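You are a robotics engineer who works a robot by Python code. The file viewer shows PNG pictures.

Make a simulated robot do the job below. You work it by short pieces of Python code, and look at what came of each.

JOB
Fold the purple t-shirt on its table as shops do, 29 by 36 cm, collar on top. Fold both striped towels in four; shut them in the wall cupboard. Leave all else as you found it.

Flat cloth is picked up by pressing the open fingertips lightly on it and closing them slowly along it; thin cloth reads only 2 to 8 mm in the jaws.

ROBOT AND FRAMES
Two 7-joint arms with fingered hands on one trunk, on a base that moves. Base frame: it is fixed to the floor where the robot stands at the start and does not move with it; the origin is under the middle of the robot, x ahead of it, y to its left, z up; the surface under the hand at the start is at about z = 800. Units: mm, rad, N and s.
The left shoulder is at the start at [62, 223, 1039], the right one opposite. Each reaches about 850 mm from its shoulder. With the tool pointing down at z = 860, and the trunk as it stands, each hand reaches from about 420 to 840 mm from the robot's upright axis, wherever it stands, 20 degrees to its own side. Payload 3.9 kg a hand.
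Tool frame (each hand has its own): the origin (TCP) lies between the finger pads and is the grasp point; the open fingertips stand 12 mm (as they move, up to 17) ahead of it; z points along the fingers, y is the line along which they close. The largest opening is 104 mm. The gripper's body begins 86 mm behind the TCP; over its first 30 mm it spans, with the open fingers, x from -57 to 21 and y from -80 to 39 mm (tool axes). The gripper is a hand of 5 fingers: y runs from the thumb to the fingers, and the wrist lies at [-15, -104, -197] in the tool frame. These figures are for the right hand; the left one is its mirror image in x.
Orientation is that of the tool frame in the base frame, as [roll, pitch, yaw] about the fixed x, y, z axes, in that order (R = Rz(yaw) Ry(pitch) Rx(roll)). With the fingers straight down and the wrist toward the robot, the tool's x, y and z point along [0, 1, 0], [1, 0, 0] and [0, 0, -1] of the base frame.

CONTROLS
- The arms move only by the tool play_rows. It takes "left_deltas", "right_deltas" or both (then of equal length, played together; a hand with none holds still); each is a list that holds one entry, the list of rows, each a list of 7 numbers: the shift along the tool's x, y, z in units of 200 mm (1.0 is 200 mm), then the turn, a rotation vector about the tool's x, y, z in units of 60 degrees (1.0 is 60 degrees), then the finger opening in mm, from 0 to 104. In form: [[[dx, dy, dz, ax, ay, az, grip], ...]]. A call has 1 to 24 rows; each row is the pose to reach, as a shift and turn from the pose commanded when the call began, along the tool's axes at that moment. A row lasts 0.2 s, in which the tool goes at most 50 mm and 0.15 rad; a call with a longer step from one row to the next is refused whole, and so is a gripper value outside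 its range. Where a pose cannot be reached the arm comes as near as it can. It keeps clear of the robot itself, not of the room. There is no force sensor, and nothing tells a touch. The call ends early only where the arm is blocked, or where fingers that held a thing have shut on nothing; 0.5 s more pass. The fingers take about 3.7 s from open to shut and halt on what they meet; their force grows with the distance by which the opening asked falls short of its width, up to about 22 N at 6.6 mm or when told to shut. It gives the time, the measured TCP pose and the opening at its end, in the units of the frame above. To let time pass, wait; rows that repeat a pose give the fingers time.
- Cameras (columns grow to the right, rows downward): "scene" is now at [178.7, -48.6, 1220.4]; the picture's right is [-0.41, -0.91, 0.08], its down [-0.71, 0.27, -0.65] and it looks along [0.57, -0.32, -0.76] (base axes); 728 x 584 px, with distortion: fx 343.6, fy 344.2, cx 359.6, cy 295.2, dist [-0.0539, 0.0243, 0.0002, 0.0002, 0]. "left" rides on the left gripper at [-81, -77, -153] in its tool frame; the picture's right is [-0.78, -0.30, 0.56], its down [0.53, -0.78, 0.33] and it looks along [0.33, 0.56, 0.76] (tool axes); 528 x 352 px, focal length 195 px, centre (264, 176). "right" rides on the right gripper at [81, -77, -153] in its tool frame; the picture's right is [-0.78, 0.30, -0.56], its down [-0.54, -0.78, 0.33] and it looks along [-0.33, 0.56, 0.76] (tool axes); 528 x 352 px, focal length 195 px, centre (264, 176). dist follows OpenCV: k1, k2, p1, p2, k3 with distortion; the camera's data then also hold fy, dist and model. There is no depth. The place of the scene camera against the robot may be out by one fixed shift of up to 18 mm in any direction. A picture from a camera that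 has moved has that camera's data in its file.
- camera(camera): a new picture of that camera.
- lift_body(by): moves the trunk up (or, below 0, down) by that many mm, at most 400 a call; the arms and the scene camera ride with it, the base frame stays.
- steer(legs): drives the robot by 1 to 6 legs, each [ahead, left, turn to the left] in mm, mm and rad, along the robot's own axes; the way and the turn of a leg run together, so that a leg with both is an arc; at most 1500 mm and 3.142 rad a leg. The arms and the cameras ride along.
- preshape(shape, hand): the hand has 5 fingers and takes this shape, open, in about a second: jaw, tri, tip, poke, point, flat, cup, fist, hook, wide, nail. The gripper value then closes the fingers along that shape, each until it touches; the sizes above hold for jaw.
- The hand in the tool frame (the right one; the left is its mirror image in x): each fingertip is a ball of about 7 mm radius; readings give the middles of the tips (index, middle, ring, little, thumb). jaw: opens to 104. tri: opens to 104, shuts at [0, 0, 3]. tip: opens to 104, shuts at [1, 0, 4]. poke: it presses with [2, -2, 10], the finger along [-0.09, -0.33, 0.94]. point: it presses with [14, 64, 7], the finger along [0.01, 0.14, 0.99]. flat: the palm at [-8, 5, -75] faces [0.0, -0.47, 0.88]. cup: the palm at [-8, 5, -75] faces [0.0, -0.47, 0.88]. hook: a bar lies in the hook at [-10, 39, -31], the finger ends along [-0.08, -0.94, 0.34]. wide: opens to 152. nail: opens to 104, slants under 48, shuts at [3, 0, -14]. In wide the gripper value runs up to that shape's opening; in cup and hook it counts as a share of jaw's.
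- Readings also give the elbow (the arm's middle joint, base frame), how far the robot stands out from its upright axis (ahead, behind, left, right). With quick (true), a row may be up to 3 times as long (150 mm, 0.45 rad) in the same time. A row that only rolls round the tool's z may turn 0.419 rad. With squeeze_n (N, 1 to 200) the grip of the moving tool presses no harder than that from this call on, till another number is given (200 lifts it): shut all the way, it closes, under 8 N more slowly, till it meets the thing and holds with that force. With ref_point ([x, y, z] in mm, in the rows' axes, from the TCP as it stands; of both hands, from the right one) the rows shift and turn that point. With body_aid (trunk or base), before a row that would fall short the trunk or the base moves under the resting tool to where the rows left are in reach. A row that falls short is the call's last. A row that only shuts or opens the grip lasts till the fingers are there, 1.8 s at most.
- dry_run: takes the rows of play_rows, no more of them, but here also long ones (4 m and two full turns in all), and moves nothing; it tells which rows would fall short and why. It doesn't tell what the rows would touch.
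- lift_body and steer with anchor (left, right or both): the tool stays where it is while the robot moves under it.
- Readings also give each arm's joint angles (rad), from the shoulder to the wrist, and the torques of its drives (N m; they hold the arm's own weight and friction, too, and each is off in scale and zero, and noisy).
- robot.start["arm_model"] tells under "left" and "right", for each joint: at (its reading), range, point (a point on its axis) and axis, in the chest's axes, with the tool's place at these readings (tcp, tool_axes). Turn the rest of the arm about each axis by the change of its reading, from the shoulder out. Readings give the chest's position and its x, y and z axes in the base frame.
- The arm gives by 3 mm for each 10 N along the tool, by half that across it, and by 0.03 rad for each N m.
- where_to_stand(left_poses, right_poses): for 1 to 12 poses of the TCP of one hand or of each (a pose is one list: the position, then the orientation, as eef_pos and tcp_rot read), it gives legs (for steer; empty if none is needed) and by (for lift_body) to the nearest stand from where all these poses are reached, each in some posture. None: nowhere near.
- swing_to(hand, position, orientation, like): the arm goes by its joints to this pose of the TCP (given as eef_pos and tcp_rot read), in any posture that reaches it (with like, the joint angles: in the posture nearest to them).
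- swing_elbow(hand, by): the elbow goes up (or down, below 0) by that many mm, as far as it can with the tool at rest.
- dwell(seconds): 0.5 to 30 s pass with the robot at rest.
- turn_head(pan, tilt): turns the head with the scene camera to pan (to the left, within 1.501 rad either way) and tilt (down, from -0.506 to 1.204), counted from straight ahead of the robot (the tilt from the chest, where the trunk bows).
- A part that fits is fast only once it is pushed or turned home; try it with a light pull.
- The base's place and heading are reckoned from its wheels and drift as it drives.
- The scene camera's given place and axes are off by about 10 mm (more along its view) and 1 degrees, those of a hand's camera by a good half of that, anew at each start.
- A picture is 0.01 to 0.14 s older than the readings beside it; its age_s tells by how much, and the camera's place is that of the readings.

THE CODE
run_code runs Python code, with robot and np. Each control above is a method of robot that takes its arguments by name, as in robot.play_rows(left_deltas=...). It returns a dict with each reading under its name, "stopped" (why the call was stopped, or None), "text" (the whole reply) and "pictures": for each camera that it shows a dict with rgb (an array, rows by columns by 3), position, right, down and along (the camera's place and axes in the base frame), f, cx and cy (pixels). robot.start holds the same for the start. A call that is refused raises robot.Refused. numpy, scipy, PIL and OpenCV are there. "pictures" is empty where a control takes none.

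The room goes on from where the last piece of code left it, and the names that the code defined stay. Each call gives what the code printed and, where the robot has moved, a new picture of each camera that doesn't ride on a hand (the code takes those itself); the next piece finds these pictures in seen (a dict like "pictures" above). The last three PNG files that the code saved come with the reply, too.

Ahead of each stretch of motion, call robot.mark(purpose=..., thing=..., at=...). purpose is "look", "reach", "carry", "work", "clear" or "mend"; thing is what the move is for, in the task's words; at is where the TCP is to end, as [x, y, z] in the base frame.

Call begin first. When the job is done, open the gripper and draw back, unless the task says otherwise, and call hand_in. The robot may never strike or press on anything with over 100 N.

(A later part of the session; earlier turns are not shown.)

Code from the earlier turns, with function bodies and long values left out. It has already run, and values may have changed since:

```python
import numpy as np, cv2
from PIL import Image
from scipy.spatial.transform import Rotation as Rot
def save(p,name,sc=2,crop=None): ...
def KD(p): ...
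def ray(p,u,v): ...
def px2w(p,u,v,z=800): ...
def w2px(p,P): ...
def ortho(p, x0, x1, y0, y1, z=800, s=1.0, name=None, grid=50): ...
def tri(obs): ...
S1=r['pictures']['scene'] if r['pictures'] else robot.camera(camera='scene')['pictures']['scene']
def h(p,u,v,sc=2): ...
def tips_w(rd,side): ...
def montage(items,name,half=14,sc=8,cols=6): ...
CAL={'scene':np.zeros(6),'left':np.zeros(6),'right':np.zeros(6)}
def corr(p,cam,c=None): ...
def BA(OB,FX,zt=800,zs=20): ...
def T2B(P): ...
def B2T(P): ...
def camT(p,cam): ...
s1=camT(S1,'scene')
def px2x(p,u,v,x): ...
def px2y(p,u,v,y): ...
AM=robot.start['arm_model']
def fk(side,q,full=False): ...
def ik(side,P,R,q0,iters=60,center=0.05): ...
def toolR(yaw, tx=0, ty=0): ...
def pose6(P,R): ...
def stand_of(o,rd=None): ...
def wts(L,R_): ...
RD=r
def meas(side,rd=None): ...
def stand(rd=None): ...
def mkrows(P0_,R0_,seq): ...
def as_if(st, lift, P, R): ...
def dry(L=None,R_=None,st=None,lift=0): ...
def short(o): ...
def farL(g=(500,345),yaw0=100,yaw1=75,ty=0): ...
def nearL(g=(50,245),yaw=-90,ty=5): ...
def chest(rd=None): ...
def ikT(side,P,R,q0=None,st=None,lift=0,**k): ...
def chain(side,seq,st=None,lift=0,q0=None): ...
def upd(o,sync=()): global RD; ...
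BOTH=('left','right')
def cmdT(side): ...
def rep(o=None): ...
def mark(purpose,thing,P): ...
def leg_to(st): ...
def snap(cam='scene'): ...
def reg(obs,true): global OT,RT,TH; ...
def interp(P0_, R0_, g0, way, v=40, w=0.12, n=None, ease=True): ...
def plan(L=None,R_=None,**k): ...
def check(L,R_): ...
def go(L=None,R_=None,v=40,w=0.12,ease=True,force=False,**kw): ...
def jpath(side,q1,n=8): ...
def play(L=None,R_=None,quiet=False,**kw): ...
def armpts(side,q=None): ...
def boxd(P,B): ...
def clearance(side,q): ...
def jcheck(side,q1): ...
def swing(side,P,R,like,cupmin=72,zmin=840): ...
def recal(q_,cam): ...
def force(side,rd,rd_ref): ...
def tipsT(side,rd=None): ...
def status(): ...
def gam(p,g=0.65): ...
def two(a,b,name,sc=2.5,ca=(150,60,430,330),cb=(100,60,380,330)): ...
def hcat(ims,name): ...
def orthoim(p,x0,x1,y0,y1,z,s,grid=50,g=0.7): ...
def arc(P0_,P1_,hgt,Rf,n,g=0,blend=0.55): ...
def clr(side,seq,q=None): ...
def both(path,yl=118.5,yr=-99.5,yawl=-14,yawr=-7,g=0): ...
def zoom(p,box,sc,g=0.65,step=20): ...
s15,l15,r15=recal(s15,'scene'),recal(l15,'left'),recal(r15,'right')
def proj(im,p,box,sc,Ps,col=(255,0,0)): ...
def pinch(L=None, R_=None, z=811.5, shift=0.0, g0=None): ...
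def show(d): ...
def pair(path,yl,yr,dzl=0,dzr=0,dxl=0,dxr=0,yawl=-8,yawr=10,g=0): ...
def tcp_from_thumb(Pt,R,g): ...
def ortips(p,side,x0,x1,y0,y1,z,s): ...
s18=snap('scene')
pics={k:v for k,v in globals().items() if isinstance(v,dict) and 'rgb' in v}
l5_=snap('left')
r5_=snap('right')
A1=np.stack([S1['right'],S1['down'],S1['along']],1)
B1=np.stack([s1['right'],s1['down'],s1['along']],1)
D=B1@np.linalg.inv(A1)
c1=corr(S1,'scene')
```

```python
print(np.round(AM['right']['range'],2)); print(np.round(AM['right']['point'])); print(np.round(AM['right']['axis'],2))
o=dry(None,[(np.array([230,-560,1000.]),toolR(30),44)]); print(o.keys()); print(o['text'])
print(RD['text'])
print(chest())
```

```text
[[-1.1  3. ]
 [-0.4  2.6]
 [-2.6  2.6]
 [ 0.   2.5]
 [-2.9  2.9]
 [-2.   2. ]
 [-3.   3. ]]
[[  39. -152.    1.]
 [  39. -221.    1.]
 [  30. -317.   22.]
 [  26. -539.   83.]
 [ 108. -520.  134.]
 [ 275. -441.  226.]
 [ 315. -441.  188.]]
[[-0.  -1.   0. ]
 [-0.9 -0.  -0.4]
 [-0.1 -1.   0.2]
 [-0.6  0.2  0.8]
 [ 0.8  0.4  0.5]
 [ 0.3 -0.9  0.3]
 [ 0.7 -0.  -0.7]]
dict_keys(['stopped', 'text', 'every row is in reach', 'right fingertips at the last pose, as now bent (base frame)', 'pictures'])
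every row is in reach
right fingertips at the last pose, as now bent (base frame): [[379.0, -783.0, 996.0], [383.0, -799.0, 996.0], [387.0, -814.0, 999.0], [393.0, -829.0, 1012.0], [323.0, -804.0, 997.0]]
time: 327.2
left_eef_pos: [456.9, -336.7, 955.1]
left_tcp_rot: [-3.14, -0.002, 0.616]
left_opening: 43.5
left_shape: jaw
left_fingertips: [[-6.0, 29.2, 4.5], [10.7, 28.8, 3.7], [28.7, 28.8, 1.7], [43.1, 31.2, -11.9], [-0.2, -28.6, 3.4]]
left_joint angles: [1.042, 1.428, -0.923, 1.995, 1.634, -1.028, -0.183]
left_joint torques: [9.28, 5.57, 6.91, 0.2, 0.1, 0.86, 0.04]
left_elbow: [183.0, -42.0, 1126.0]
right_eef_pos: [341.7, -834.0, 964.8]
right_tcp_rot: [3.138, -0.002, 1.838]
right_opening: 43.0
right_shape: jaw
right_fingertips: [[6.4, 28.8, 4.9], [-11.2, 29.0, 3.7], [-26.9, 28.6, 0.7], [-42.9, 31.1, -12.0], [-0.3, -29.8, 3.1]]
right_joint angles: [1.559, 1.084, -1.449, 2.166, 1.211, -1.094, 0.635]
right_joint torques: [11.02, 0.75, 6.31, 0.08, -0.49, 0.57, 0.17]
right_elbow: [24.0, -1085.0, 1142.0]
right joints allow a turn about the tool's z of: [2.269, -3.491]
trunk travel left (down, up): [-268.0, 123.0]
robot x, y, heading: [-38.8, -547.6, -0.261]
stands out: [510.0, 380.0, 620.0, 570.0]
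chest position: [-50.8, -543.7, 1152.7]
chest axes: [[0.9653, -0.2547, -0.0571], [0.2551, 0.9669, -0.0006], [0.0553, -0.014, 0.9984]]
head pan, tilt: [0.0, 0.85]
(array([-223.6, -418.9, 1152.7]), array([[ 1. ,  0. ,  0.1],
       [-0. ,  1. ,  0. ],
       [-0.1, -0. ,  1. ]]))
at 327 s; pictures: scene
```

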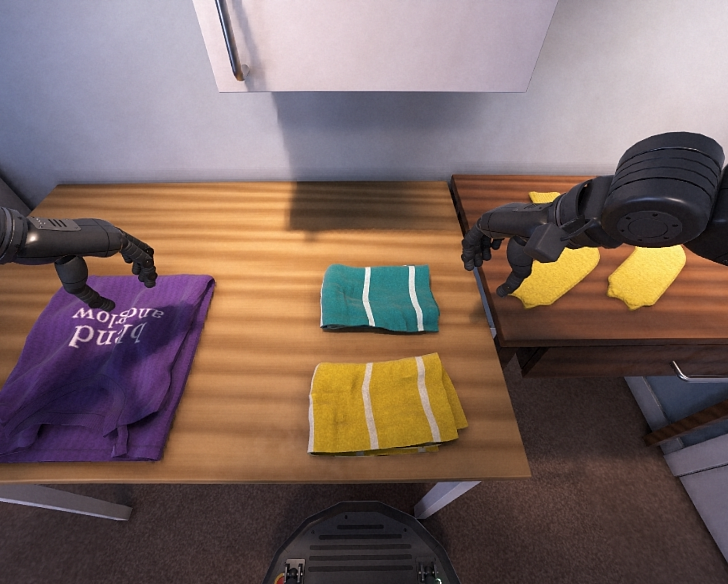

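```python
HG=np.array([440.,-660.])   # hinge guess
DW=438.
def Rz(a): return Rot.from_euler('z',a,degrees=True).as_matrix()
def doorpt(p,th):  # point given with the door shut -> with the door opened by th deg
    p=np.array(p,float); H3=np.array([*HG,0]); return (p-H3)@Rz(th).T+H3
def hR(head,pitch=0,roll=0):
    # right hand, handshake: z forward (heading), x up; pitch>0 points down; roll about z
    B=np.stack([[0,0,1.],[0,-1.,0],[1.,0,0]],1)
    return Rz(head)@Rot.from_euler('y',pitch,degrees=True).as_matrix()@B@Rz(roll)
def chest_at(st,cz):
    c0,A0=chest(); s0=stand(); D=Rz(st[2]-s0[2])
    off=c0-np.array([s0[0],s0[1],0]); off=off+Rz(s0[2])@np.array([-0.35*(cz-c0[2]),0,cz-c0[2]])
    return D@off+[st[0],st[1],0],D@A0
XF=422.
def body_pts(side,q,cA):
    c,A=cA; p,Rt,P,ax=fk(side,q,True); P=c+P@A.T; p=c+A@p; R=A@Rt; m=1 if side=='right' else -1
    up=np.linspace(P[1],P[3],7); fo=np.linspace(P[3],P[5],7)
    hand=p+np.array([[-15*m,-104,-197],[-15*m,-75,-150],[-15*m,-45,-110],[-17*m,-15,-80],[-17*m,10,-60],[81*m,-77,-153]])@R.T
    pts=np.vstack([up,fo,hand]); r=np.array([70,65,60,60,55,55,60]+[60,55,50,50,50,45,50]+[50,45,42,42,40,25.])
    return pts,r,P[3],P[5]
def clear_all(side,q,cA,th,skiphand=False):
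    pts,r,e,w=body_pts(side,q,cA)
    if skiphand: pts=pts[:-3];r=r[:-3]
    d={}
    loc=doorpt(pts,-th); d['door']=(boxd(loc,[np.array([XF,HG[1],1133]),np.array([XF+18,HG[1]+DW,1452])])-r).min()
    x0,x1,y0,y1,z0,z1=XF+18,730,HG[1],HG[1]+DW,1133,1452
    B=[([x0,y0,z0],[x1,y1,z0+18]),([x0,y0,z1-18],[x1,y1,z1]),([x0,y0,z0],[x1,y0+18,z1]),([x0,y1-18,z0],[x1,y1,z1])]
    d['cup']=min((boxd(pts,[np.array(a,float),np.array(b,float)])-r).min() for a,b in B)
    d['tab']=(boxd(pts,[np.array([0,-657,700.]),np.array([712,390,830.])])-r).min()
    return d,e,w
def track(side,seq,cA,q0,ths=None,ez=None,center=0.02):
    c,A=cA;q=np.array(q0,float);out=[];lo,hi=np.array(AM[side]['range']).T
    for i,(P,R,g) in enumerate(seq):
        q,e1,e2=ik(side,A.T@(np.array(P,float)-c),A.T@R,q,iters=25,center=center)
        d,e,w=clear_all(side,q,cA,0 if ths is None else ths[i])
        out.append(dict(q=q,err=e1+300*e2,marg=np.minimum(q-lo,hi-q).min(),e=e,w=w,**d))
    return out
def summ(out,every=1):
    for o in out[::every]: print(np.round(o['q'],2).tolist(),'err',round(o['err']),'e',np.round(o['e']).tolist(),'door',round(o['door']),'cup',round(o['cup']),'tab',round(o['tab']))
BAR=np.array([389.,-268,1235])
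def door_seq(h0,h1,thm=90,n=10,pitch=0):
    S=[];T=[]
    for t in np.linspace(0,1,n):
        th=thm*t;R=hR(h0+(h1-h0)*t,pitch); S.append((doorpt(BAR,th)+R[:,2]*8,R,0));T.append(th)
    return S,T
for st in [(-211,-420,0),(-230,-250,0),(-200,-200,-20),(-300,-300,0)]:
    cA=chest_at(st,1153); print(st,cA[0].round())
    S,T=door_seq(10,55,n=7)
    summ(track('right',S,cA,[1.0,0.4,-0.3,1.5,0,0,0],T))
```

```text
(-211, -420, 0) [-224. -419. 1153.]
[1.33, -0.38, 0.0, 1.95, -0.44, 1.99, -2.3] err 1357 e [112.0, -518.0, 1082.0] door 254 cup 272 tab 192
[1.04, -0.38, -0.89, 1.59, 2.13, 1.78, -0.86] err 98 e [70.0, -504.0, 996.0] door 29 cup 136 tab 106
[0.96, -0.38, -1.0, 2.06, 2.15, 1.95, -1.08] err 12 e [55.0, -502.0, 975.0] door 45 cup 247 tab 85
[0.82, -0.38, -1.0, 2.49, 2.07, 1.99, -1.45] err 18 e [28.0, -503.0, 943.0] door 45 cup 313 tab 53
[0.68, -0.38, -0.8, 2.49, 2.16, 1.99, -1.93] err 285 e [1.0, -505.0, 917.0] door -42 cup 271 tab 27
[1.6, -0.38, 0.68, 2.49, 2.7, 1.99, -2.75] err 353 e [124.0, -529.0, 1159.0] door -55 cup 256 tab 267
[2.52, 0.61, 1.2, 2.49, 1.82, 1.99, -2.98] err 816 e [-28.0, -841.0, 1358.0] door 65 cup 442 tab 301
(-230, -250, 0) [-243. -249. 1153.]
[2.95, -0.38, 2.55, 2.48, 0.25, 0.96, -0.82] err 1167 e [-111.0, -358.0, 1446.0] door 364 cup 391 tab 217
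[2.9, -0.34, 2.48, 2.27, 0.9, 0.94, 1.12] err 1209 e [-97.0, -371.0, 1446.0] door 243 cup 303 tab 236
[2.95, -0.38, 2.55, 2.49, 2.84, 0.96, 2.52] err 354 e [-111.0, -358.0, 1446.0] door 149 cup 230 tab 311
[2.95, -0.38, 2.55, 2.49, 2.84, 1.24, 2.3] err 224 e [-111.0, -358.0, 1446.0] door 71 cup 227 tab 311
[2.95, -0.38, 2.02, 2.49, 2.1, 1.66, 2.27] err 191 e [-118.0, -364.0, 1450.0] door 49 cup 299 tab 311
[2.88, 0.04, 1.68, 2.49, 1.67, 1.87, 2.09] err 30 e [-99.0, -502.0, 1461.0] door 53 cup 375 tab 311
[2.88, 0.35, 1.68, 2.1, 1.58, 1.92, 2.2] err 0 e [-106.0, -599.0, 1438.0] door 41 cup 385 tab 311
(-200, -200, -20) [-212. -195. 1153.]
[1.08, -0.38, -0.75, 1.49, -0.77, -1.45, 2.32] err 39 e [42.0, -379.0, 1007.0] door 38 cup 73 tab 117
[0.95, -0.27, -0.79, 2.01, -0.63, -1.62, 2.11] err 0 e [20.0, -408.0, 966.0] door 45 cup 168 tab 76
[0.86, -0.14, -0.67, 2.43, -0.42, -1.75, 1.91] err 0 e [-2.0, -443.0, 939.0] door 46 cup 251 tab 49
[0.8, 0.04, -0.25, 2.49, 0.11, -1.87, 1.81] err 158 e [-32.0, -505.0, 924.0] door 18 cup 253 tab 39
[0.7, 0.33, 0.41, 2.49, 0.94, -1.72, 1.77] err 115 e [-103.0, -592.0, 917.0] door 63 cup 328 tab 75
[0.56, 0.55, 0.73, 2.33, 1.42, -1.54, 1.49] err 0 e [-176.0, -637.0, 920.0] door 44 cup 380 tab 138
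[0.57, 0.73, 0.74, 1.86, 1.68, -1.51, 1.14] err 0 e [-207.0, -674.0, 954.0] door 41 cup 385 tab 182
(-300, -300, 0) [-313. -299. 1153.]
[2.95, -0.38, 2.55, 2.41, 0.48, 0.74, 0.01] err 1304 e [-181.0, -408.0, 1446.0] door 417 cup 437 tab 213
[2.68, -0.38, 2.55, 2.09, 0.02, 0.91, 1.26] err 1354 e [-106.0, -408.0, 1411.0] door 285 cup 335 tab 218
[2.95, -0.38, 2.55, 2.49, 2.84, 0.87, 2.59] err 454 e [-181.0, -408.0, 1446.0] door 243 cup 304 tab 334
[2.95, -0.38, 2.55, 2.49, 2.84, 1.1, 2.39] err 285 e [-181.0, -408.0, 1446.0] door 168 cup 293 tab 352
[2.95, -0.38, 2.55, 2.49, 2.64, 1.38, 2.26] err 129 e [-181.0, -408.0, 1446.0] door 45 cup 291 tab 352
[2.87, -0.16, 2.05, 2.49, 2.03, 1.71, 2.18] err 64 e [-159.0, -486.0, 1457.0] door 51 cup 361 tab 352
[2.8, 0.19, 1.91, 2.21, 1.78, 1.8, 2.22] err 0 e [-145.0, -601.0, 1443.0] door 41 cup 385 tab 352
at 327 s; pictures: none, as the robot has not moved
```

```python
def prep(side):
    p0,R0,P,ax=fk(side,np.zeros(7),True)
    return dict(p0=p0,R0=R0,S=P[1],E=P[3],W=P[5],ax=ax)
K0={s:prep(s) for s in ('left','right')}
print({k:np.round(v,2).tolist() for k,v in K0['right'].items()})
def rot(a,t): return Rot.from_rotvec(np.outer(np.atleast_1d(t),a))
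def euler3(M,a1,a2,a3,sg):
    # M = R(a1,t1) R(a2,t2) R(a3,t3)
    v=M.apply(a3); A_=a1@a3-(a1@a2)*(a2@a3); B_=a1@np.cross(a2,a3); C=v@a1-(a1@a2)*(a2@a3)
    t2=np.arctan2(B_,A_)+sg*np.arccos(np.clip(C/np.hypot(A_,B_),-1,1))
    u=rot(a2,t2).apply(a3); up=u-np.outer(u@a1,a1); vp=v-np.outer(v@a1,a1)
    t1=np.arctan2(np.cross(up,vp)@a1,(up*vp).sum(1))
    t3=((rot(a1,t1)*rot(a2,t2)).inv()*M).as_rotvec()@a3
    return (np.stack([t1,t2,t3],1)+np.pi)%(2*np.pi)-np.pi
PSI=np.radians(np.arange(-180,180,5))
def allik(side,P,R,cA,psi=PSI,wsg=(1,-1)):
    # psi: 0 = elbow straight down, >0 = elbow outward
    k=K0[side];c,A=cA;P=A.T@(np.array(P,float)-c);R=A.T@R; ax=k['ax']
    M=R@k['R0'].T; W=P+M@(k['W']-k['p0']); d=np.linalg.norm(W-k['S'])
    q4=np.linspace(0,2.6,131); w4=k['E']+rot(ax[3],q4).apply(k['W']-k['E']); d4=np.linalg.norm(w4-k['S'],axis=1)
    i0=d4.argmax()
    if d>d4[i0] or d<d4[-1]: return np.zeros((0,7)),np.zeros(0)
    t4=np.interp(-d,-d4[i0:],q4[i0:]); w0=k['E']+rot(ax[3],t4).apply(k['W']-k['E'])[0]-k['S']
    n0=w0/np.linalg.norm(w0); e0=k['E']-k['S']; e0=e0-n0*(e0@n0); e0/=np.linalg.norm(e0)
    n=(W-k['S'])/d; dn=np.array([0,0,-1.]); dn=dn-n*(dn@n); dn/=np.linalg.norm(dn)
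    F0=np.stack([n0,e0,np.cross(n0,e0)],1); F=np.stack([n,dn,np.cross(n,dn)],1)
    Ms=rot(n,(-psi if side=='right' else psi))*Rot.from_matrix(F@F0.T)
    lo,hi=np.array(AM[side]['range']).T; Q=[];PS=[]
    Mw=(Ms*rot(ax[3],t4)[0]).inv()*Rot.from_matrix(M)
    for s1_ in (1,-1):
        a=euler3(Ms,ax[0],ax[1],ax[2],s1_)
        for s2 in wsg:
            b=euler3(Mw,ax[4],ax[5],ax[6],s2); q=np.column_stack([a,np.full(len(a),t4),b])
            ok=((q>lo+0.03)&(q<hi-0.03)).all(1)&(q[:,1]<1.57); Q.append(q[ok]);PS.append(psi[ok])
    return np.vstack(Q),np.degrees(np.concatenate(PS))
Q,ps=allik('right',*meas('right'),chest())
for q,p_ in list(zip(Q,ps))[::3]: print(round(p_),np.round(q,2), np.round(armpts('right',q)[2]), np.round(armpts('right',q)[0]))
```

```text
{'p0': [4.39, -207.74, -849.61], 'R0': [[0.0, 0.8, -0.6], [1.0, -0.0, -0.0], [-0.0, -0.6, -0.8]], 'S': [38.63, -221.1, 0.89], 'E': [58.97, -221.66, -326.75], 'W': [39.31, -222.32, -629.14], 'ax': [[-0.0, -1.0, 0.0], [-1.0, 0.0, -0.0], [0.0, -0.0, -1.0], [-0.0, -1.0, 0.0], [0.0, -0.0, -1.0], [-0.0, -1.0, 0.0], [0.0, -0.0, -1.0]]}
35 [ 0.7  0.6 -0.3  2.2 -2.3  1.8 -2.9] [ 230. -600.  965.] [  -1. -809.  939.]
50 [ 0.8  0.8 -0.5  2.2 -2.1  1.6 -2.8] [ 230. -600.  965.] [  -6. -860.  986.]
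65 [ 1.   0.9 -0.8  2.2 -2.   1.4 -2.7] [ 230. -600.  965.] [ -11. -897. 1046.]
80 [ 1.4  1.1 -1.2  2.2 -2.   1.2 -2.6] [ 230. -600.  965.] [ -15. -918. 1112.]
95 [ 1.8  1.1 -1.8  2.2 -1.9  1.  -2.5] [ 230. -600.  965.] [ -17. -920. 1182.]
110 [ 2.2  1.  -2.2  2.2 -1.9  0.7 -2.4] [ 230. -600.  965.] [ -18. -905. 1250.]
20 [ 0.7  0.3 -0.1  2.2  0.7 -2.   0.1] [ 230. -600.  965.] [   5. -748.  907.]
35 [ 0.7  0.6 -0.3  2.2  0.9 -1.8  0.2] [ 230. -600.  965.] [  -1. -809.  939.]
50 [ 0.8  0.8 -0.5  2.2  1.  -1.6  0.4] [ 230. -600.  965.] [  -6. -860.  986.]
65 [ 1.   0.9 -0.8  2.2  1.1 -1.4  0.5] [ 230. -600.  965.] [ -11. -897. 1046.]
80 [ 1.4  1.1 -1.2  2.2  1.2 -1.2  0.6] [ 230. -600.  965.] [ -15. -918. 1112.]
95 [ 1.8  1.1 -1.8  2.2  1.2 -1.   0.7] [ 230. -600.  965.] [ -17. -920. 1182.]
110 [ 2.2  1.  -2.2  2.2  1.3 -0.7  0.8] [ 230. -600.  965.] [ -18. -905. 1250.]
at 327 s; pictures: none, as the robot has not moved
```

```python
LO,HI=np.array(AM['right']['range']).T
def best_psi(side,P,R,cA,th,need_clear=True):
    Q,ps=allik(side,P,R,cA,wsg=(1,-1))
    k=Q[:,5]<0.0 if len(Q) else []
    return Q[k] if len(Q) else Q, ps[k] if len(Q) else ps
def margin(Q,side='right'):
    lo,hi=np.array(AM[side]['range']).T
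    return np.minimum(Q-lo,hi-Q).min(1)
res=[]
import itertools,time
t0=time.time()
for x,y,hd,h0,h1 in itertools.product([-250,-320,-390],[-100,-200,-300,-400],[-30,-15,0,15],[10,25],[60]):
    cA=chest_at((x,y,hd),1153); S,T=door_seq(h0,h1,n=7); m=[]
    for (P,R,g),th in zip(S,T):
        Q,ps=allik('right',P,R,cA,psi=np.radians(np.arange(-10,95,10)))
        m.append(margin(Q).max() if len(Q) else -1)
        if m[-1]<0: break
    res.append((min(m),x,y,hd,h0,h1,np.round(m,2).tolist()))
res.sort(reverse=True)
for r_ in res[:25]: print(r_)
print(time.time()-t0)
```

```text
(np.float64(0.3284545924319575), -390, -100, -15, 25, 60, [0.33, 0.59, 0.68, 0.52, 0.6, 0.94, 0.78])
(np.float64(0.32213693966307355), -390, -100, 0, 25, 60, [0.6, 0.74, 0.46, 0.32, 0.44, 0.79, 0.76])
(np.float64(0.28506823176847895), -320, -100, -15, 25, 60, [0.47, 0.63, 0.41, 0.29, 0.41, 0.77, 0.75])
(np.float64(0.2704728102119258), -250, -100, -30, 25, 60, [0.33, 0.53, 0.37, 0.27, 0.43, 0.8, 0.7])
(np.float64(0.26282006891870235), -390, -100, 0, 10, 60, [0.44, 0.65, 0.43, 0.26, 0.38, 0.75, 0.76])
(np.float64(0.22488262644974988), -320, -100, -15, 10, 60, [0.33, 0.53, 0.39, 0.22, 0.35, 0.73, 0.75])
(np.float64(0.20422395074964328), -250, -100, -30, 10, 60, [0.2, 0.42, 0.34, 0.21, 0.36, 0.76, 0.7])
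(np.float64(0.20275540051453067), -390, -200, 0, 25, 60, [0.42, 0.63, 0.45, 0.2, 0.2, 0.46, 0.91])
(np.float64(0.18510160186676666), -320, -100, -30, 25, 60, [0.19, 0.47, 0.64, 0.49, 0.61, 0.96, 0.74])
(np.float64(0.1806115466462237), -390, -100, 15, 25, 60, [0.78, 0.56, 0.26, 0.18, 0.36, 0.74, 0.6])
(np.float64(0.164031614431575), -320, -200, -15, 25, 60, [0.29, 0.48, 0.41, 0.16, 0.17, 0.43, 0.88])
(np.float64(0.1528212330667973), -390, -200, 0, 10, 60, [0.27, 0.52, 0.47, 0.18, 0.15, 0.42, 0.91])
(np.float64(0.13850465541078233), -390, -100, -15, 10, 60, [0.14, 0.48, 0.66, 0.46, 0.54, 0.9, 0.78])
(np.float64(0.12805714348447594), -250, -200, -30, 25, 60, [0.14, 0.36, 0.35, 0.13, 0.16, 0.45, 0.87])
(np.float64(0.11917718763357543), -320, -200, -15, 10, 60, [0.15, 0.37, 0.42, 0.13, 0.12, 0.4, 0.88])
(np.float64(0.11344974364908644), -390, -100, 15, 10, 60, [0.66, 0.59, 0.23, 0.11, 0.29, 0.7, 0.6])
(np.float64(0.1131385065052517), -320, -100, 0, 25, 60, [0.65, 0.51, 0.2, 0.11, 0.29, 0.67, 0.7])
(np.float64(0.09225144075202696), -390, -200, -15, 25, 60, [0.09, 0.4, 0.61, 0.41, 0.38, 0.61, 0.95])
(np.float64(0.0815145082388864), -250, -100, -15, 25, 60, [0.54, 0.46, 0.16, 0.08, 0.27, 0.65, 0.69])
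(np.float64(0.06037555583349263), -390, -300, 0, 25, 60, [0.21, 0.47, 0.55, 0.21, 0.06, 0.19, 0.55])
(np.float64(0.04846897995682342), -320, -100, 0, 10, 60, [0.55, 0.54, 0.18, 0.05, 0.22, 0.63, 0.7])
(np.float64(0.03482629376010987), -320, -100, -30, 10, 60, [0.03, 0.38, 0.61, 0.43, 0.54, 0.92, 0.74])
(-1, -250, -100, 15, 25, 60, [0.42, 0.06, -1.0])
(-1, -250, -100, 15, 10, 60, [0.51, 0.09, -1.0])
(-1, -250, -100, 0, 25, 60, [0.65, 0.25, -1.0])
0.3214108943939209
at 327 s; pictures: none, as the robot has not moved
```

```python
def score(side,P,R,cA,th):
    Q,ps=allik(side,P,R,cA,psi=np.radians(np.arange(-10,115,15)),wsg=(1,-1))
    if not len(Q): return -1,None
    m=margin(Q,side); best=(-1,None)
    for i in np.argsort(-m)[:5]:
        d,e,w=clear_all(side,Q[i],cA,th); s=min(m[i],d['door']/150)
        if s>best[0]: best=(s,Q[i])
    return best
poses=dict(py=([112,-350,815],toolR(90,-25)),pt=([320,-357,815],toolR(90,-25)),
  m1=([300,-520,1360],toolR(0,0,-70)),d1=([680,-520,1360],toolR(0,0,-70)),e1=([490,-520,1170],toolR(0,0,-50)),
  m2=([330,-340,1360],toolR(0,0,-70)),d2=([680,-340,1360],toolR(0,0,-70)),e2=([490,-340,1170],toolR(0,0,-50)))
res=[];t0=time.time()
for x,y,hd,cz in itertools.product([-110,-160,-210],[-50,-150,-250,-350],[-30,-15,0,15],[1153,1250]):
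    cA=chest_at((x,y,hd),cz); m=[]
    for k,(P,R) in poses.items():
        m.append(score('right',P,R,cA,90)[0])
    res.append((round(float(np.sort(m)[:3]@[1,0.1,0.01]),2),x,y,hd,cz,np.round(m,2).tolist()))
res.sort(reverse=True)
print(list(poses))
for r_ in res[:25]: print(r_)
print(time.time()-t0)
```

```text
['py', 'pt', 'm1', 'd1', 'e1', 'm2', 'd2', 'e2']
(0.2, -160, -250, 0, 1153, [0.25, 0.22, 0.18, 0.44, 0.36, 0.31, 0.26, 0.48])
(0.2, -210, -250, 15, 1153, [0.21, 0.21, 0.17, 0.51, 0.5, 0.28, 0.46, 0.68])
(0.09, -110, -50, 0, 1153, [0.08, 0.57, 0.45, 0.26, 0.5, 0.14, 0.93, 0.5])
(0.09, -160, -50, 15, 1153, [0.08, 0.6, 0.48, 0.22, 0.5, 0.14, 0.96, 0.49])
(0.06, -160, -250, 15, 1153, [0.06, 0.45, 0.05, 0.32, 0.47, 0.15, 0.75, 0.49])
(0.05, -110, -250, 0, 1153, [0.1, 0.45, 0.04, 0.11, 0.48, 0.18, 0.57, 0.53])
(-0.34, -110, -350, 0, 1153, [0.1, 0.18, 0.03, -0.35, 0.16, 0.2, 0.26, 0.17])
(-0.97, -110, -50, 15, 1250, [0.23, 0.52, 0.28, 0.51, 0.5, -1.0, 1.15, 0.4])
(-0.97, -160, -50, 0, 1153, [0.23, 0.6, 0.5, -1.0, 0.5, 0.28, 0.39, 0.69])
(-0.97, -210, -50, 15, 1153, [0.22, 0.61, 0.5, -1.0, 0.5, 0.27, 0.46, 0.68])
(-0.98, -110, -150, 0, 1250, [0.32, 0.5, 0.12, 0.51, 0.5, -1.0, 0.78, 0.58])
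(-0.98, -110, -150, -15, 1153, [0.2, 0.42, 0.33, -1.0, 0.34, 0.26, 0.31, 0.64])
(-0.98, -110, -250, -15, 1153, [0.27, 0.25, 0.2, 0.25, 0.18, 0.33, -1.0, 0.5])
(-0.98, -160, -150, 0, 1153, [0.18, 0.39, 0.31, -1.0, 0.47, 0.23, 0.5, 0.66])
(-0.98, -210, -50, 15, 1250, [0.49, 0.85, 0.49, -1.0, 0.5, 0.21, 0.18, 0.8])
(-0.98, -210, -150, 15, 1250, [0.41, 0.63, 0.25, -1.0, 0.5, 0.16, 0.39, 0.76])
(-0.98, -210, -150, 15, 1153, [0.16, 0.39, 0.33, -1.0, 0.5, 0.22, 0.58, 0.63])
(-0.98, -210, -350, 15, 1153, [0.18, 0.19, 0.14, 0.36, 0.4, 0.41, -1.0, 0.37])
(-0.99, -110, -50, 15, 1153, [-1.0, 0.51, 0.41, 0.51, 0.5, 0.04, 1.21, 0.31])
(-0.99, -110, -50, 0, 1250, [0.36, 0.68, 0.38, -1.0, 0.5, 0.07, 0.84, 0.61])
(-0.99, -110, -150, 0, 1153, [-1.0, 0.29, 0.2, 0.51, 0.5, 0.1, 0.78, 0.46])
(-0.99, -110, -250, 0, 1250, [0.34, 0.27, -1.0, 0.18, 0.34, 0.11, 0.59, 0.6])
(-0.99, -110, -350, 15, 1153, [0.14, 0.19, -1.0, 0.07, 0.25, 0.18, 0.25, 0.25])
(-0.99, -160, -50, 15, 1250, [0.35, 0.68, 0.38, -1.0, 0.5, 0.06, 0.89, 0.59])
(-0.99, -160, -150, 15, 1250, [0.3, 0.49, 0.11, 0.51, 0.5, -1.0, 0.93, 0.55])
1.3873095512390137
at 327 s; pictures: none, as the robot has not moved
```

```python
def ride(side,st,dz=0):
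    P,R=cmdT(side); c=stand(); D=Rz(st[2]-c[2]); return D@(P-[c[0],c[1],0])+[st[0],st[1],dz],D@R
for st in [(-350,-110,-10),(-350,-60,-10)]:
    cA=chest_at(st,1153); P0_,R0_=ride('right',st); print(st,P0_.round(),ride('left',st)[0].round())
    Rg=hR(20)
    seq=interp(P0_,R0_,44,[(BAR-Rg[:,2]*90,Rg,44),(BAR+Rg[:,2]*8,Rg,44)],v=40,w=0.14)
    S,T=door_seq(20,60,n=19)
    out=track('right',seq+S,cA,RD['right_joint angles'],[0]*len(seq)+T); print(len(seq)); summ(out,3)
```

```text
(-350, -110, -10) [  54. -363.  965.] [126. 142. 955.]
21
[1.55, 1.12, -1.4, 2.18, 1.24, -1.08, 0.68] err 0 e [-253.0, -641.0, 1144.0] door 325 cup 343 tab 176
[1.55, 1.18, -1.26, 2.21, 1.26, -1.02, 0.9] err 0 e [-273.0, -648.0, 1148.0] door 315 cup 333 tab 235
[1.55, 1.17, -1.15, 2.2, 1.14, -0.97, 1.26] err 0 e [-271.0, -647.0, 1149.0] door 298 cup 317 tab 291
[1.49, 1.04, -1.06, 2.16, 0.81, -1.02, 1.75] err 0 e [-230.0, -632.0, 1138.0] door 264 cup 286 tab 325
[1.35, 0.74, -0.91, 2.03, 0.39, -1.2, 2.12] err 0 e [-156.0, -581.0, 1096.0] door 213 cup 240 tab 248
[1.18, 0.33, -0.7, 1.8, -0.07, -1.3, 2.23] err 0 e [-93.0, -473.0, 1029.0] door 156 cup 186 tab 160
[1.15, 0.02, -0.54, 1.47, -0.37, -1.14, 2.25] err 0 e [-67.0, -379.0, 1017.0] door 93 cup 125 tab 138
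[1.25, -0.11, -0.5, 1.15, -0.47, -0.97, 2.31] err 0 e [-51.0, -340.0, 1048.0] door 39 cup 71 tab 164
[1.03, 0.04, -0.42, 1.71, -0.23, -1.16, 2.05] err 0 e [-86.0, -386.0, 983.0] door 42 cup 164 tab 115
[0.88, 0.22, -0.25, 2.08, 0.09, -1.28, 1.88] err 0 e [-128.0, -439.0, 949.0] door 44 cup 246 tab 114
[0.75, 0.45, 0.05, 2.23, 0.56, -1.28, 1.75] err 0 e [-186.0, -508.0, 938.0] door 46 cup 313 tab 155
[0.58, 0.69, 0.38, 2.13, 1.1, -1.17, 1.53] err 0 e [-261.0, -567.0, 946.0] door 46 cup 359 tab 226
[0.53, 0.85, 0.55, 1.78, 1.55, -1.19, 1.14] err 0 e [-296.0, -599.0, 974.0] door 45 cup 375 tab 269
[0.8, 0.98, 0.4, 1.19, 1.8, -1.38, 0.73] err 0 e [-279.0, -627.0, 1037.0] door 43 cup 382 tab 287
(-350, -60, -10) [  54. -313.  965.] [126. 192. 955.]
21
[1.55, 1.12, -1.4, 2.18, 1.24, -1.08, 0.68] err 0 e [-253.0, -591.0, 1144.0] door 325 cup 343 tab 176
[1.55, 1.19, -1.26, 2.2, 1.26, -1.02, 0.89] err 0 e [-275.0, -598.0, 1148.0] door 315 cup 333 tab 235
[1.54, 1.19, -1.15, 2.19, 1.16, -0.95, 1.23] err 0 e [-277.0, -599.0, 1149.0] door 298 cup 317 tab 291
[1.49, 1.08, -1.05, 2.14, 0.85, -0.97, 1.71] err 0 e [-245.0, -588.0, 1139.0] door 264 cup 286 tab 333
[1.34, 0.83, -0.9, 2.02, 0.45, -1.12, 2.1] err 0 e [-177.0, -548.0, 1099.0] door 213 cup 240 tab 262
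[1.17, 0.44, -0.67, 1.8, 0.01, -1.22, 2.22] err 0 e [-110.0, -455.0, 1032.0] door 156 cup 186 tab 170
[1.13, 0.11, -0.48, 1.5, -0.28, -1.09, 2.19] err 0 e [-75.0, -359.0, 1013.0] door 93 cup 125 tab 138
[1.22, -0.04, -0.42, 1.19, -0.39, -0.92, 2.21] err 0 e [-55.0, -314.0, 1040.0] door 39 cup 71 tab 157
[1.01, 0.11, -0.33, 1.72, -0.12, -1.11, 1.96] err 0 e [-95.0, -360.0, 978.0] door 42 cup 164 tab 116
[0.86, 0.3, -0.14, 2.05, 0.23, -1.22, 1.81] err 0 e [-141.0, -415.0, 949.0] door 44 cup 246 tab 125
[0.72, 0.54, 0.15, 2.15, 0.71, -1.2, 1.67] err 0 e [-207.0, -482.0, 943.0] door 46 cup 313 tab 176
[0.56, 0.75, 0.44, 1.98, 1.24, -1.13, 1.39] err 0 e [-275.0, -531.0, 957.0] door 46 cup 359 tab 243
[0.59, 0.9, 0.54, 1.58, 1.63, -1.22, 0.99] err 0 e [-294.0, -560.0, 992.0] door 45 cup 375 tab 276
[1.05, 1.03, 0.26, 0.86, 1.8, -1.47, 0.55] err 0 e [-265.0, -587.0, 1079.0] door 43 cup 382 tab 304
at 327 s; pictures: none, as the robot has not moved
```

```python
st=(-350,-110,-10)
mark('reach','wall cupboard handle',ride('right',st)[0])
o=robot.steer(legs=[leg_to(st)]); upd(o,BOTH); print(o['stopped'])
o=robot.turn_head(pan=-0.2,tilt=0.42); upd(o); rep()
s19=snap('scene'); save(gam(s19,0.8),'a',sc=2)
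```

```text
None
t 331.2 stopped None stand [-351.9 -115.   -10.1] chest [-364.7 -113.1 1152.7]
  left [122.9 137.7 955.1] err [ 0.1 -0.8  0.2] rot 0.0 open 43.5 q [1.04, 1.43, -0.92, 2.0, 1.63, -1.03, -0.18] elbow [-175.  407. 1126.]
  right [  52.1 -368.3  964.8] err [ 0.1 -0.8 -0.3] rot 0.2 open 43.0 q [1.56, 1.08, -1.45, 2.16, 1.21, -1.09, 0.63] elbow [-243. -646. 1142.]
at 331 s; pictures: scene, a.png
```

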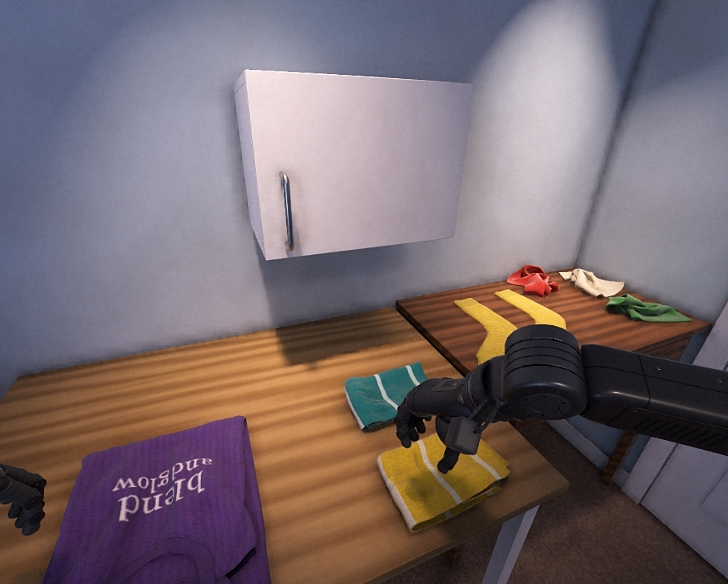

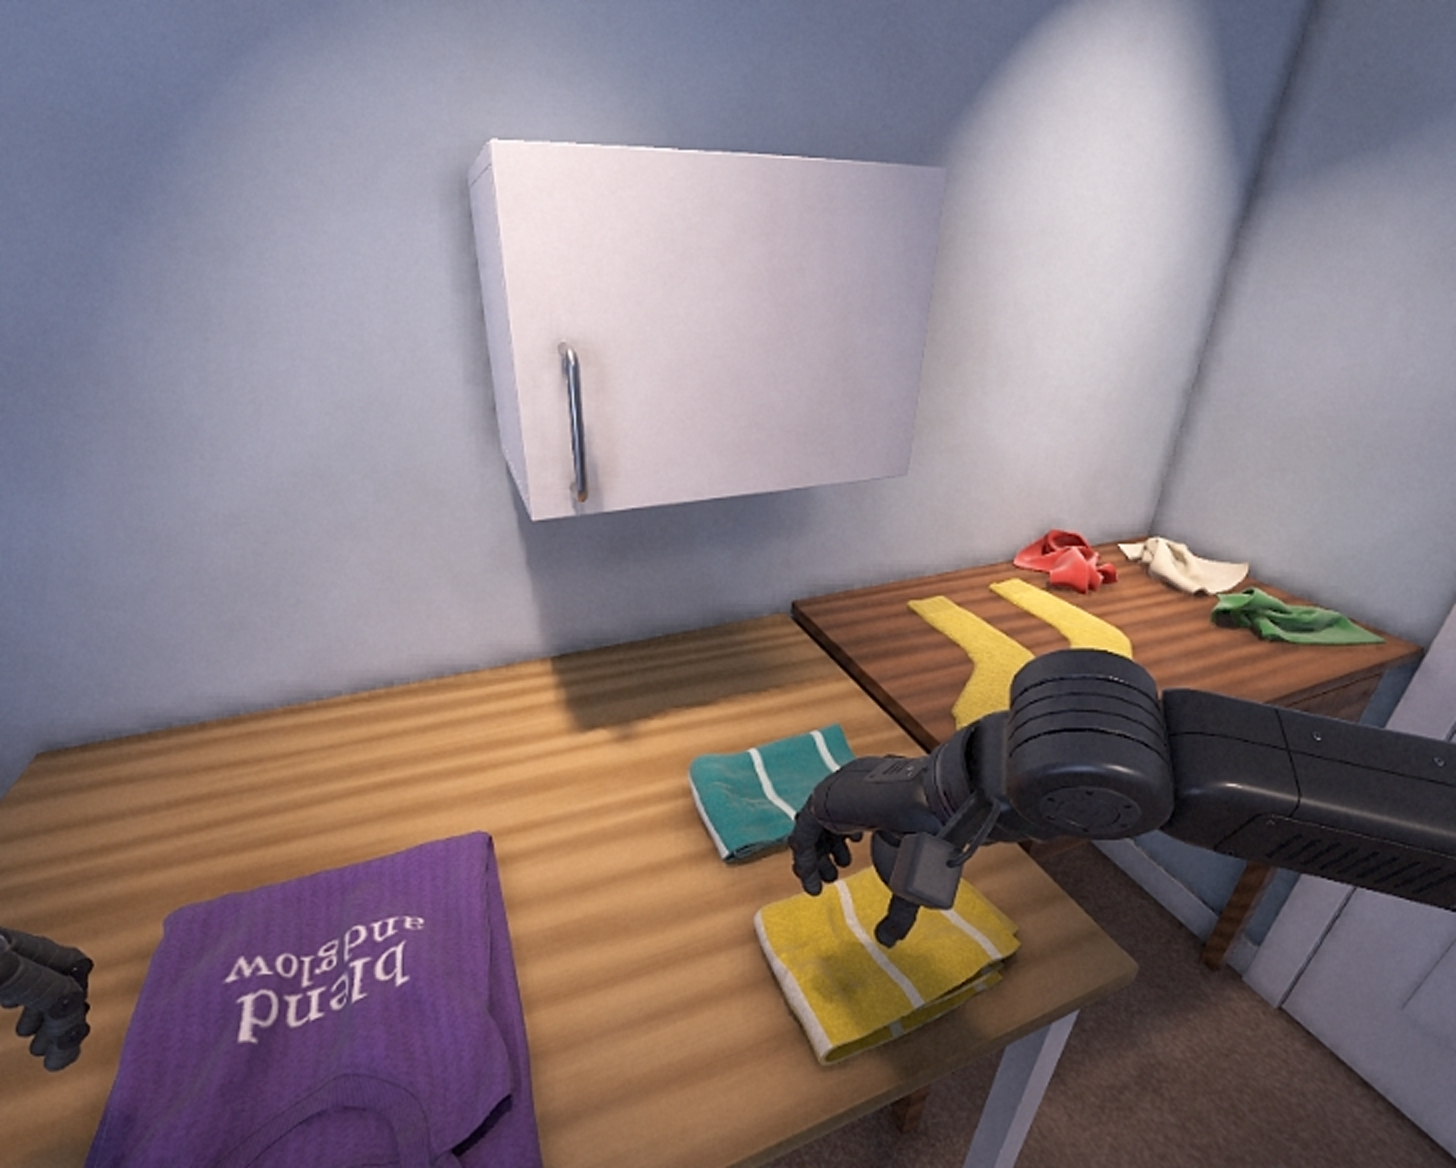

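```python
def zs(p,pts,r=16,sc=9,g=0.7):
    return [zoom(p,(max(0,int(u)-r),max(0,int(v)-r),int(u)+r,int(v)+r),sc,g=g,step=10) for u,v in pts]
def rows(ims_list,name):
    R_=[np.hstack([np.pad(i,((0,max(j.shape[0] for j in ims)-i.shape[0]+4),(0,4),(0,0))) for i in ims]) for ims in ims_list]
    W=max(r.shape[1] for r in R_); Image.fromarray(np.vstack([np.pad(r,((0,0),(0,W-r.shape[1]),(0,0))) for r in R_])).save(name+'.png')
rows([zs(s19,[(246,70),(473,84),(266,259),(453,236),(284,177)]),zs(s19,[(290,245),(568,484),(396,301),(19,376),(244,417)]),
      zs(s18,[(454,175),(58,184),(214,277),(502,342),(449,182)]),zs(s1,[(291,40),(455,107),(350,309),(470,384),(225,63)])],'a')
```

```text
at 331 s; pictures: a.png
```

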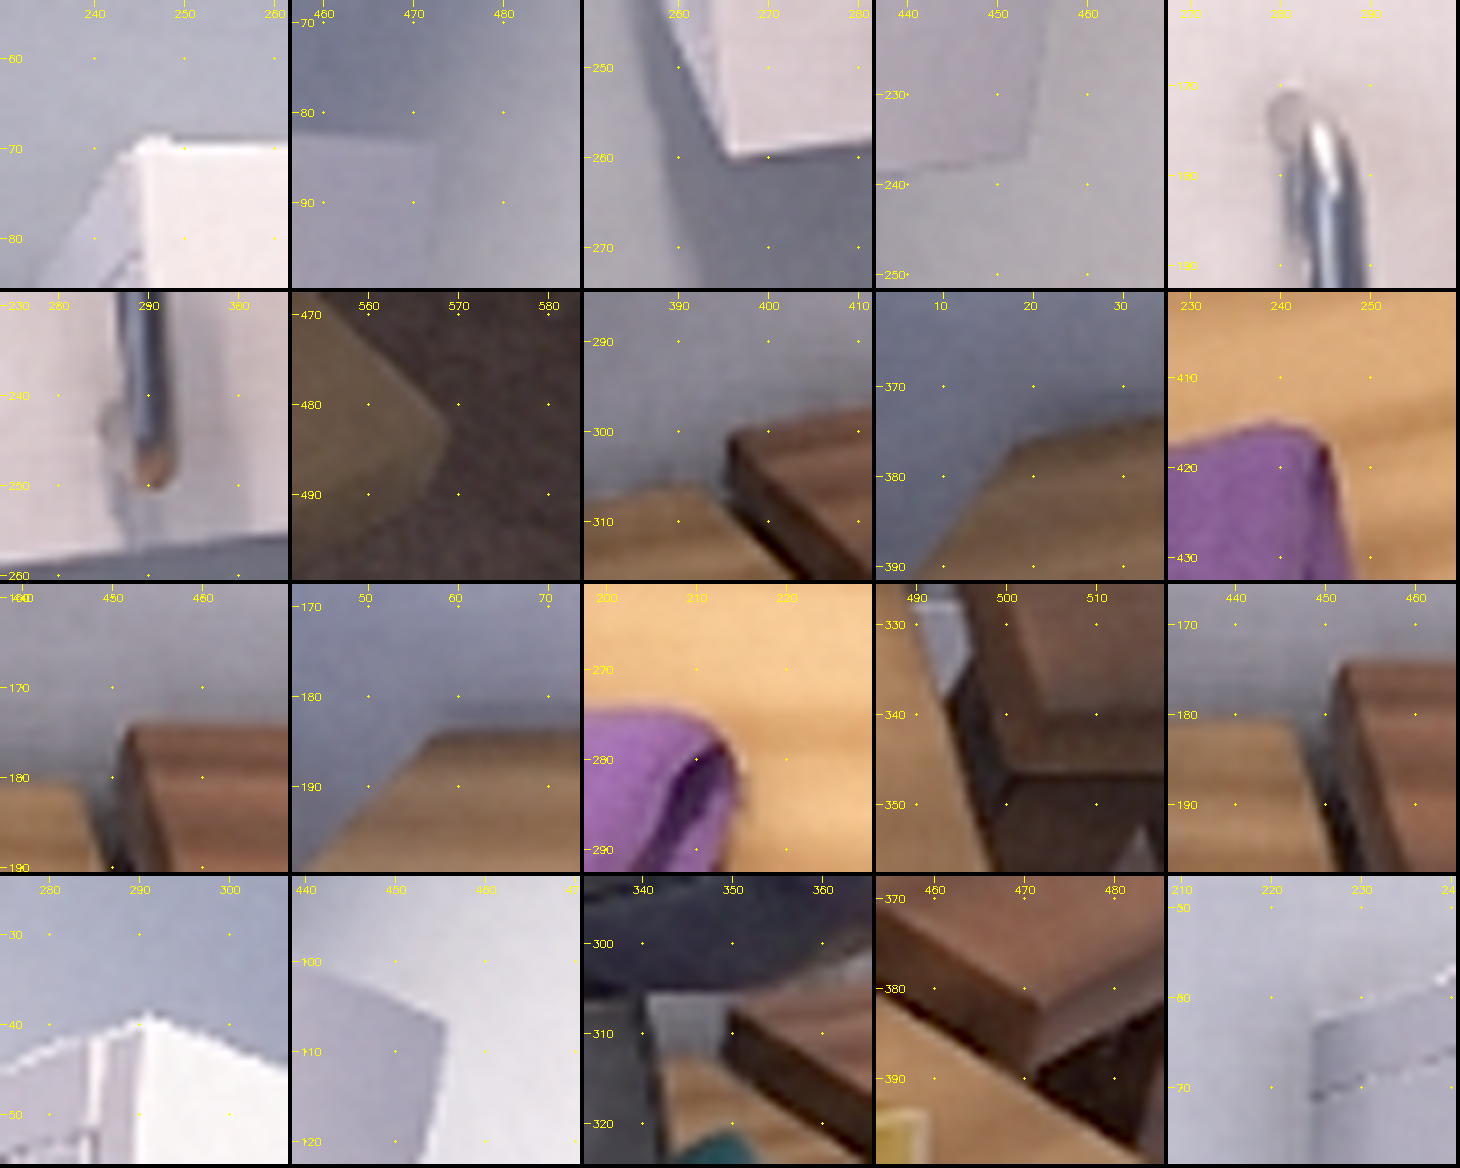

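```python
from scipy.optimize import least_squares
def moved(p,d):
    D=Rz(d[2]);q=dict(p); q['position']=D@p['position']+[d[0],d[1],0]
    A=D@np.stack([p['right'],p['down'],p['along']],1)@Rot.from_rotvec(np.radians(d[3:6])).as_matrix()
    q['right'],q['down'],q['along']=A.T; return q
s1c=corr(S1,'scene'); D=Rz(14.6); t_=s1['position']-D@s1c['position']; t_[2]=0
s1c=dict(s1c); s1c['position']=D@s1c['position']+t_
for k in ('right','down','along'): s1c[k]=D@s1c[k]
OB={0:dict(UL=(245.3,69.2),UR=(472.8,83.2),LL=(265.7,260),LR=(453,237),fu=(281.2,173.8),fl=(287,243.5),NR=(569,482.7),DF=(396,300.5),FR=(392.5,306),FL=(18.3,376.3)),
 1:dict(LL=(218.5,92),LR=(526,91.5),fl=(244.5,68.5),NR=(530.5,475.5),DF=(452,174.5),FR=(446,181),FL=(57,184.3),DN=(504.3,339.5)),
 2:dict(UL=(291,39),UR=(455.5,107),LL=(276.3,241.7),fu=(305,153),fl=(299,227),NR=(549.5,442),DF=(350,307.7),DN=(472,381.7),BT=(224.5,63),BB=(221.5,213.7))}
BO={0:[(286.4,185),(290,240)],1:[(220,0),(236.3,68)],2:[(316.3,160),(310.3,222)]}
names='xf yl yr z0 z1 hy hz0 hz1 bx L YL dx0 dx1 dy dz xw'.split()
x0=np.array([425,-222,-660,1135,1450,-266,1163,1290,392,712,390,200,720,-665,828,728]+[0]*18,float)
def model(x):
    m=dict(zip(names,x)); g=lambda *a:np.array([m[k] if isinstance(k,str) else k for k in a],float)
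    return m,dict(UL=g('xf','yl','z1'),UR=g('xf','yr','z1'),LL=g('xf','yl','z0'),LR=g('xf','yr','z0'),fu=g('xf','hy','hz1'),fl=g('xf','hy','hz0'),NR=g(0,-657,800),FR=g('L',-657,800),FL=g('L','YL',800),DF=g('dx1','dy','dz'),DN=g('dx0','dy','dz'),BT=g('xw','yl','z1'),BB=g('xw','yl','z0'))
def resid(x):
    m,F=model(x); r_=[]
    for i,p in enumerate((s19,s18,s1c)):
        d=x[16+6*i:22+6*i]; q=moved(p,d)
        for k,uv in OB[i].items(): r_+=list(w2px(q,F[k])[0]-uv)
        for u,v in BO[i]:
            dd=ray(q,u,v); o=q['position']; n=np.array([-dd[1],dd[0]])/np.hypot(*dd[:2]); r_.append((np.array([m['bx'],m['hy']])-o[:2])@n/2)
        r_+=list(d/np.array([30,30,3,0.3,0.3,0.3])*0.6)
    return np.array(r_)
sol=least_squares(resid,x0); m_,F_=model(sol.x); print({k:round(v,1) for k,v in m_.items()}); print(np.round(sol.x[16:].reshape(3,6),2).tolist()); print(np.abs(sol.fun).max(),sol.fun.std())
cov=np.linalg.inv(sol.jac.T@sol.jac)*0.36; print(np.sqrt(np.diag(cov)).round(1))
```

```text
{'xf': np.float64(436.1), 'yl': np.float64(-216.3), 'yr': np.float64(-658.1), 'z0': np.float64(1134.5), 'z1': np.float64(1456.0), 'hy': np.float64(-260.7), 'hz0': np.float64(1163.3), 'hz1': np.float64(1295.2), 'bx': np.float64(398.6), 'L': np.float64(721.4), 'YL': np.float64(408.2), 'dx0': np.float64(211.0), 'dx1': np.float64(717.1), 'dy': np.float64(-668.0), 'dz': np.float64(821.0), 'xw': np.float64(724.5)}
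[[-4.61, 10.22, -0.26, 0.18, 0.06, -0.11], [-2.28, 4.34, -0.13, 0.21, 0.16, -0.13], [4.13, 22.03, -0.21, 0.17, 0.06, -0.11]]
0.6750491157750389 0.24106338138392272
[3.2 1.5 2.1 1.4 2.1 1.3 1.3 1.4 3.2 3.1 4.6 2.1 5.5 2.3 3.1 6.4 3.  2.2 0.3 0.1 0.3 0.2 3.1 1.6 0.3 0.1 0.2 0.2 2.6 2.9 0.4 0.1 0.3 0.1]
at 331 s; pictures: none, as the robot has not moved
```

```python
d=sol.x[16:19]; tr=np.array([[0,-657],[436,-216],[0,300.]]); ob=(np.c_[tr,np.zeros(3)]-[d[0],d[1],0])@Rz(d[2])
reg(ob[:,:2],tr); s19=recal(s19,'scene'); print(stand())
XF=436.;HG=np.array([441.,-657.]);DW=441.;BAR=np.array([398.6,-260.7,1243.])
CUP=[np.array([436.,-660,1134]),np.array([730.,-216,1456])]
Rg=hR(20); Ppre=BAR-Rg[:,2]*75
a,b=plan(None,[(Ppre,Rg,44)],v=40,w=0.14)
summ(track('right',b,chest(),RD['right_joint angles']),3)
mark('reach','wall cupboard handle',BAR)
if go(None,[(Ppre,Rg,44)],v=40,w=0.14):
    r6=snap('right'); s20=snap('scene')
    im=gam(r6,0.8).copy()
    for P in [BAR,[398.6,-260.7,1175],[398.6,-260.7,1285],F_['fl'],F_['fu'],F_['LL']]:
        u,v=w2px(r6,P)[0]; cv2.circle(im,(int(round(u)),int(round(v))),1,(255,0,0),-1)
    save(im,'a',sc=3)
```

```text
reg [  4.7 -10.2] 0.26 res 5.684341886080802e-14
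[-357.  -103.2  -10.3]
[1.53, 1.09, -1.41, 2.14, 1.21, -1.06, 0.68] err 0 e [-252.0, -632.0, 1140.0] door 338 cup 355 tab 167
[1.47, 1.07, -1.29, 2.09, 1.14, -0.96, 0.91] err 0 e [-248.0, -630.0, 1131.0] door 301 cup 318 tab 202
[1.4, 1.0, -1.17, 2.04, 0.92, -0.89, 1.3] err 0 e [-231.0, -621.0, 1117.0] door 260 cup 278 tab 240
[1.29, 0.83, -1.01, 1.97, 0.57, -0.96, 1.75] err 0 e [-190.0, -592.0, 1086.0] door 219 cup 237 tab 259
[1.18, 0.54, -0.81, 1.84, 0.22, -1.11, 2.01] err 0 e [-135.0, -526.0, 1040.0] door 179 cup 199 tab 190
[1.13, 0.2, -0.61, 1.66, -0.14, -1.17, 2.11] err 0 e [-93.0, -431.0, 1011.0] door 143 cup 169 tab 144
t 336.0 stopped None stand [-357.  -103.2  -10.3] chest [-368.3 -100.2 1151.7]
  left [119.5 147.8 954.7] err [ 0.7 -0.3 -0.2] rot 0.0 open 43.5 q [1.04, 1.43, -0.92, 2.0, 1.63, -1.03, -0.18] elbow [-178.  418. 1126.]
  right [ 328.5 -287.5 1242.8] err [ 0.4 -1.1 -0.2] rot 0.2 open 43.0 q [1.38, 0.27, -0.93, 1.51, -0.13, -1.25, 2.58] elbow [ -73. -452. 1082.]
at 336 s; pictures: scene, a.png
```

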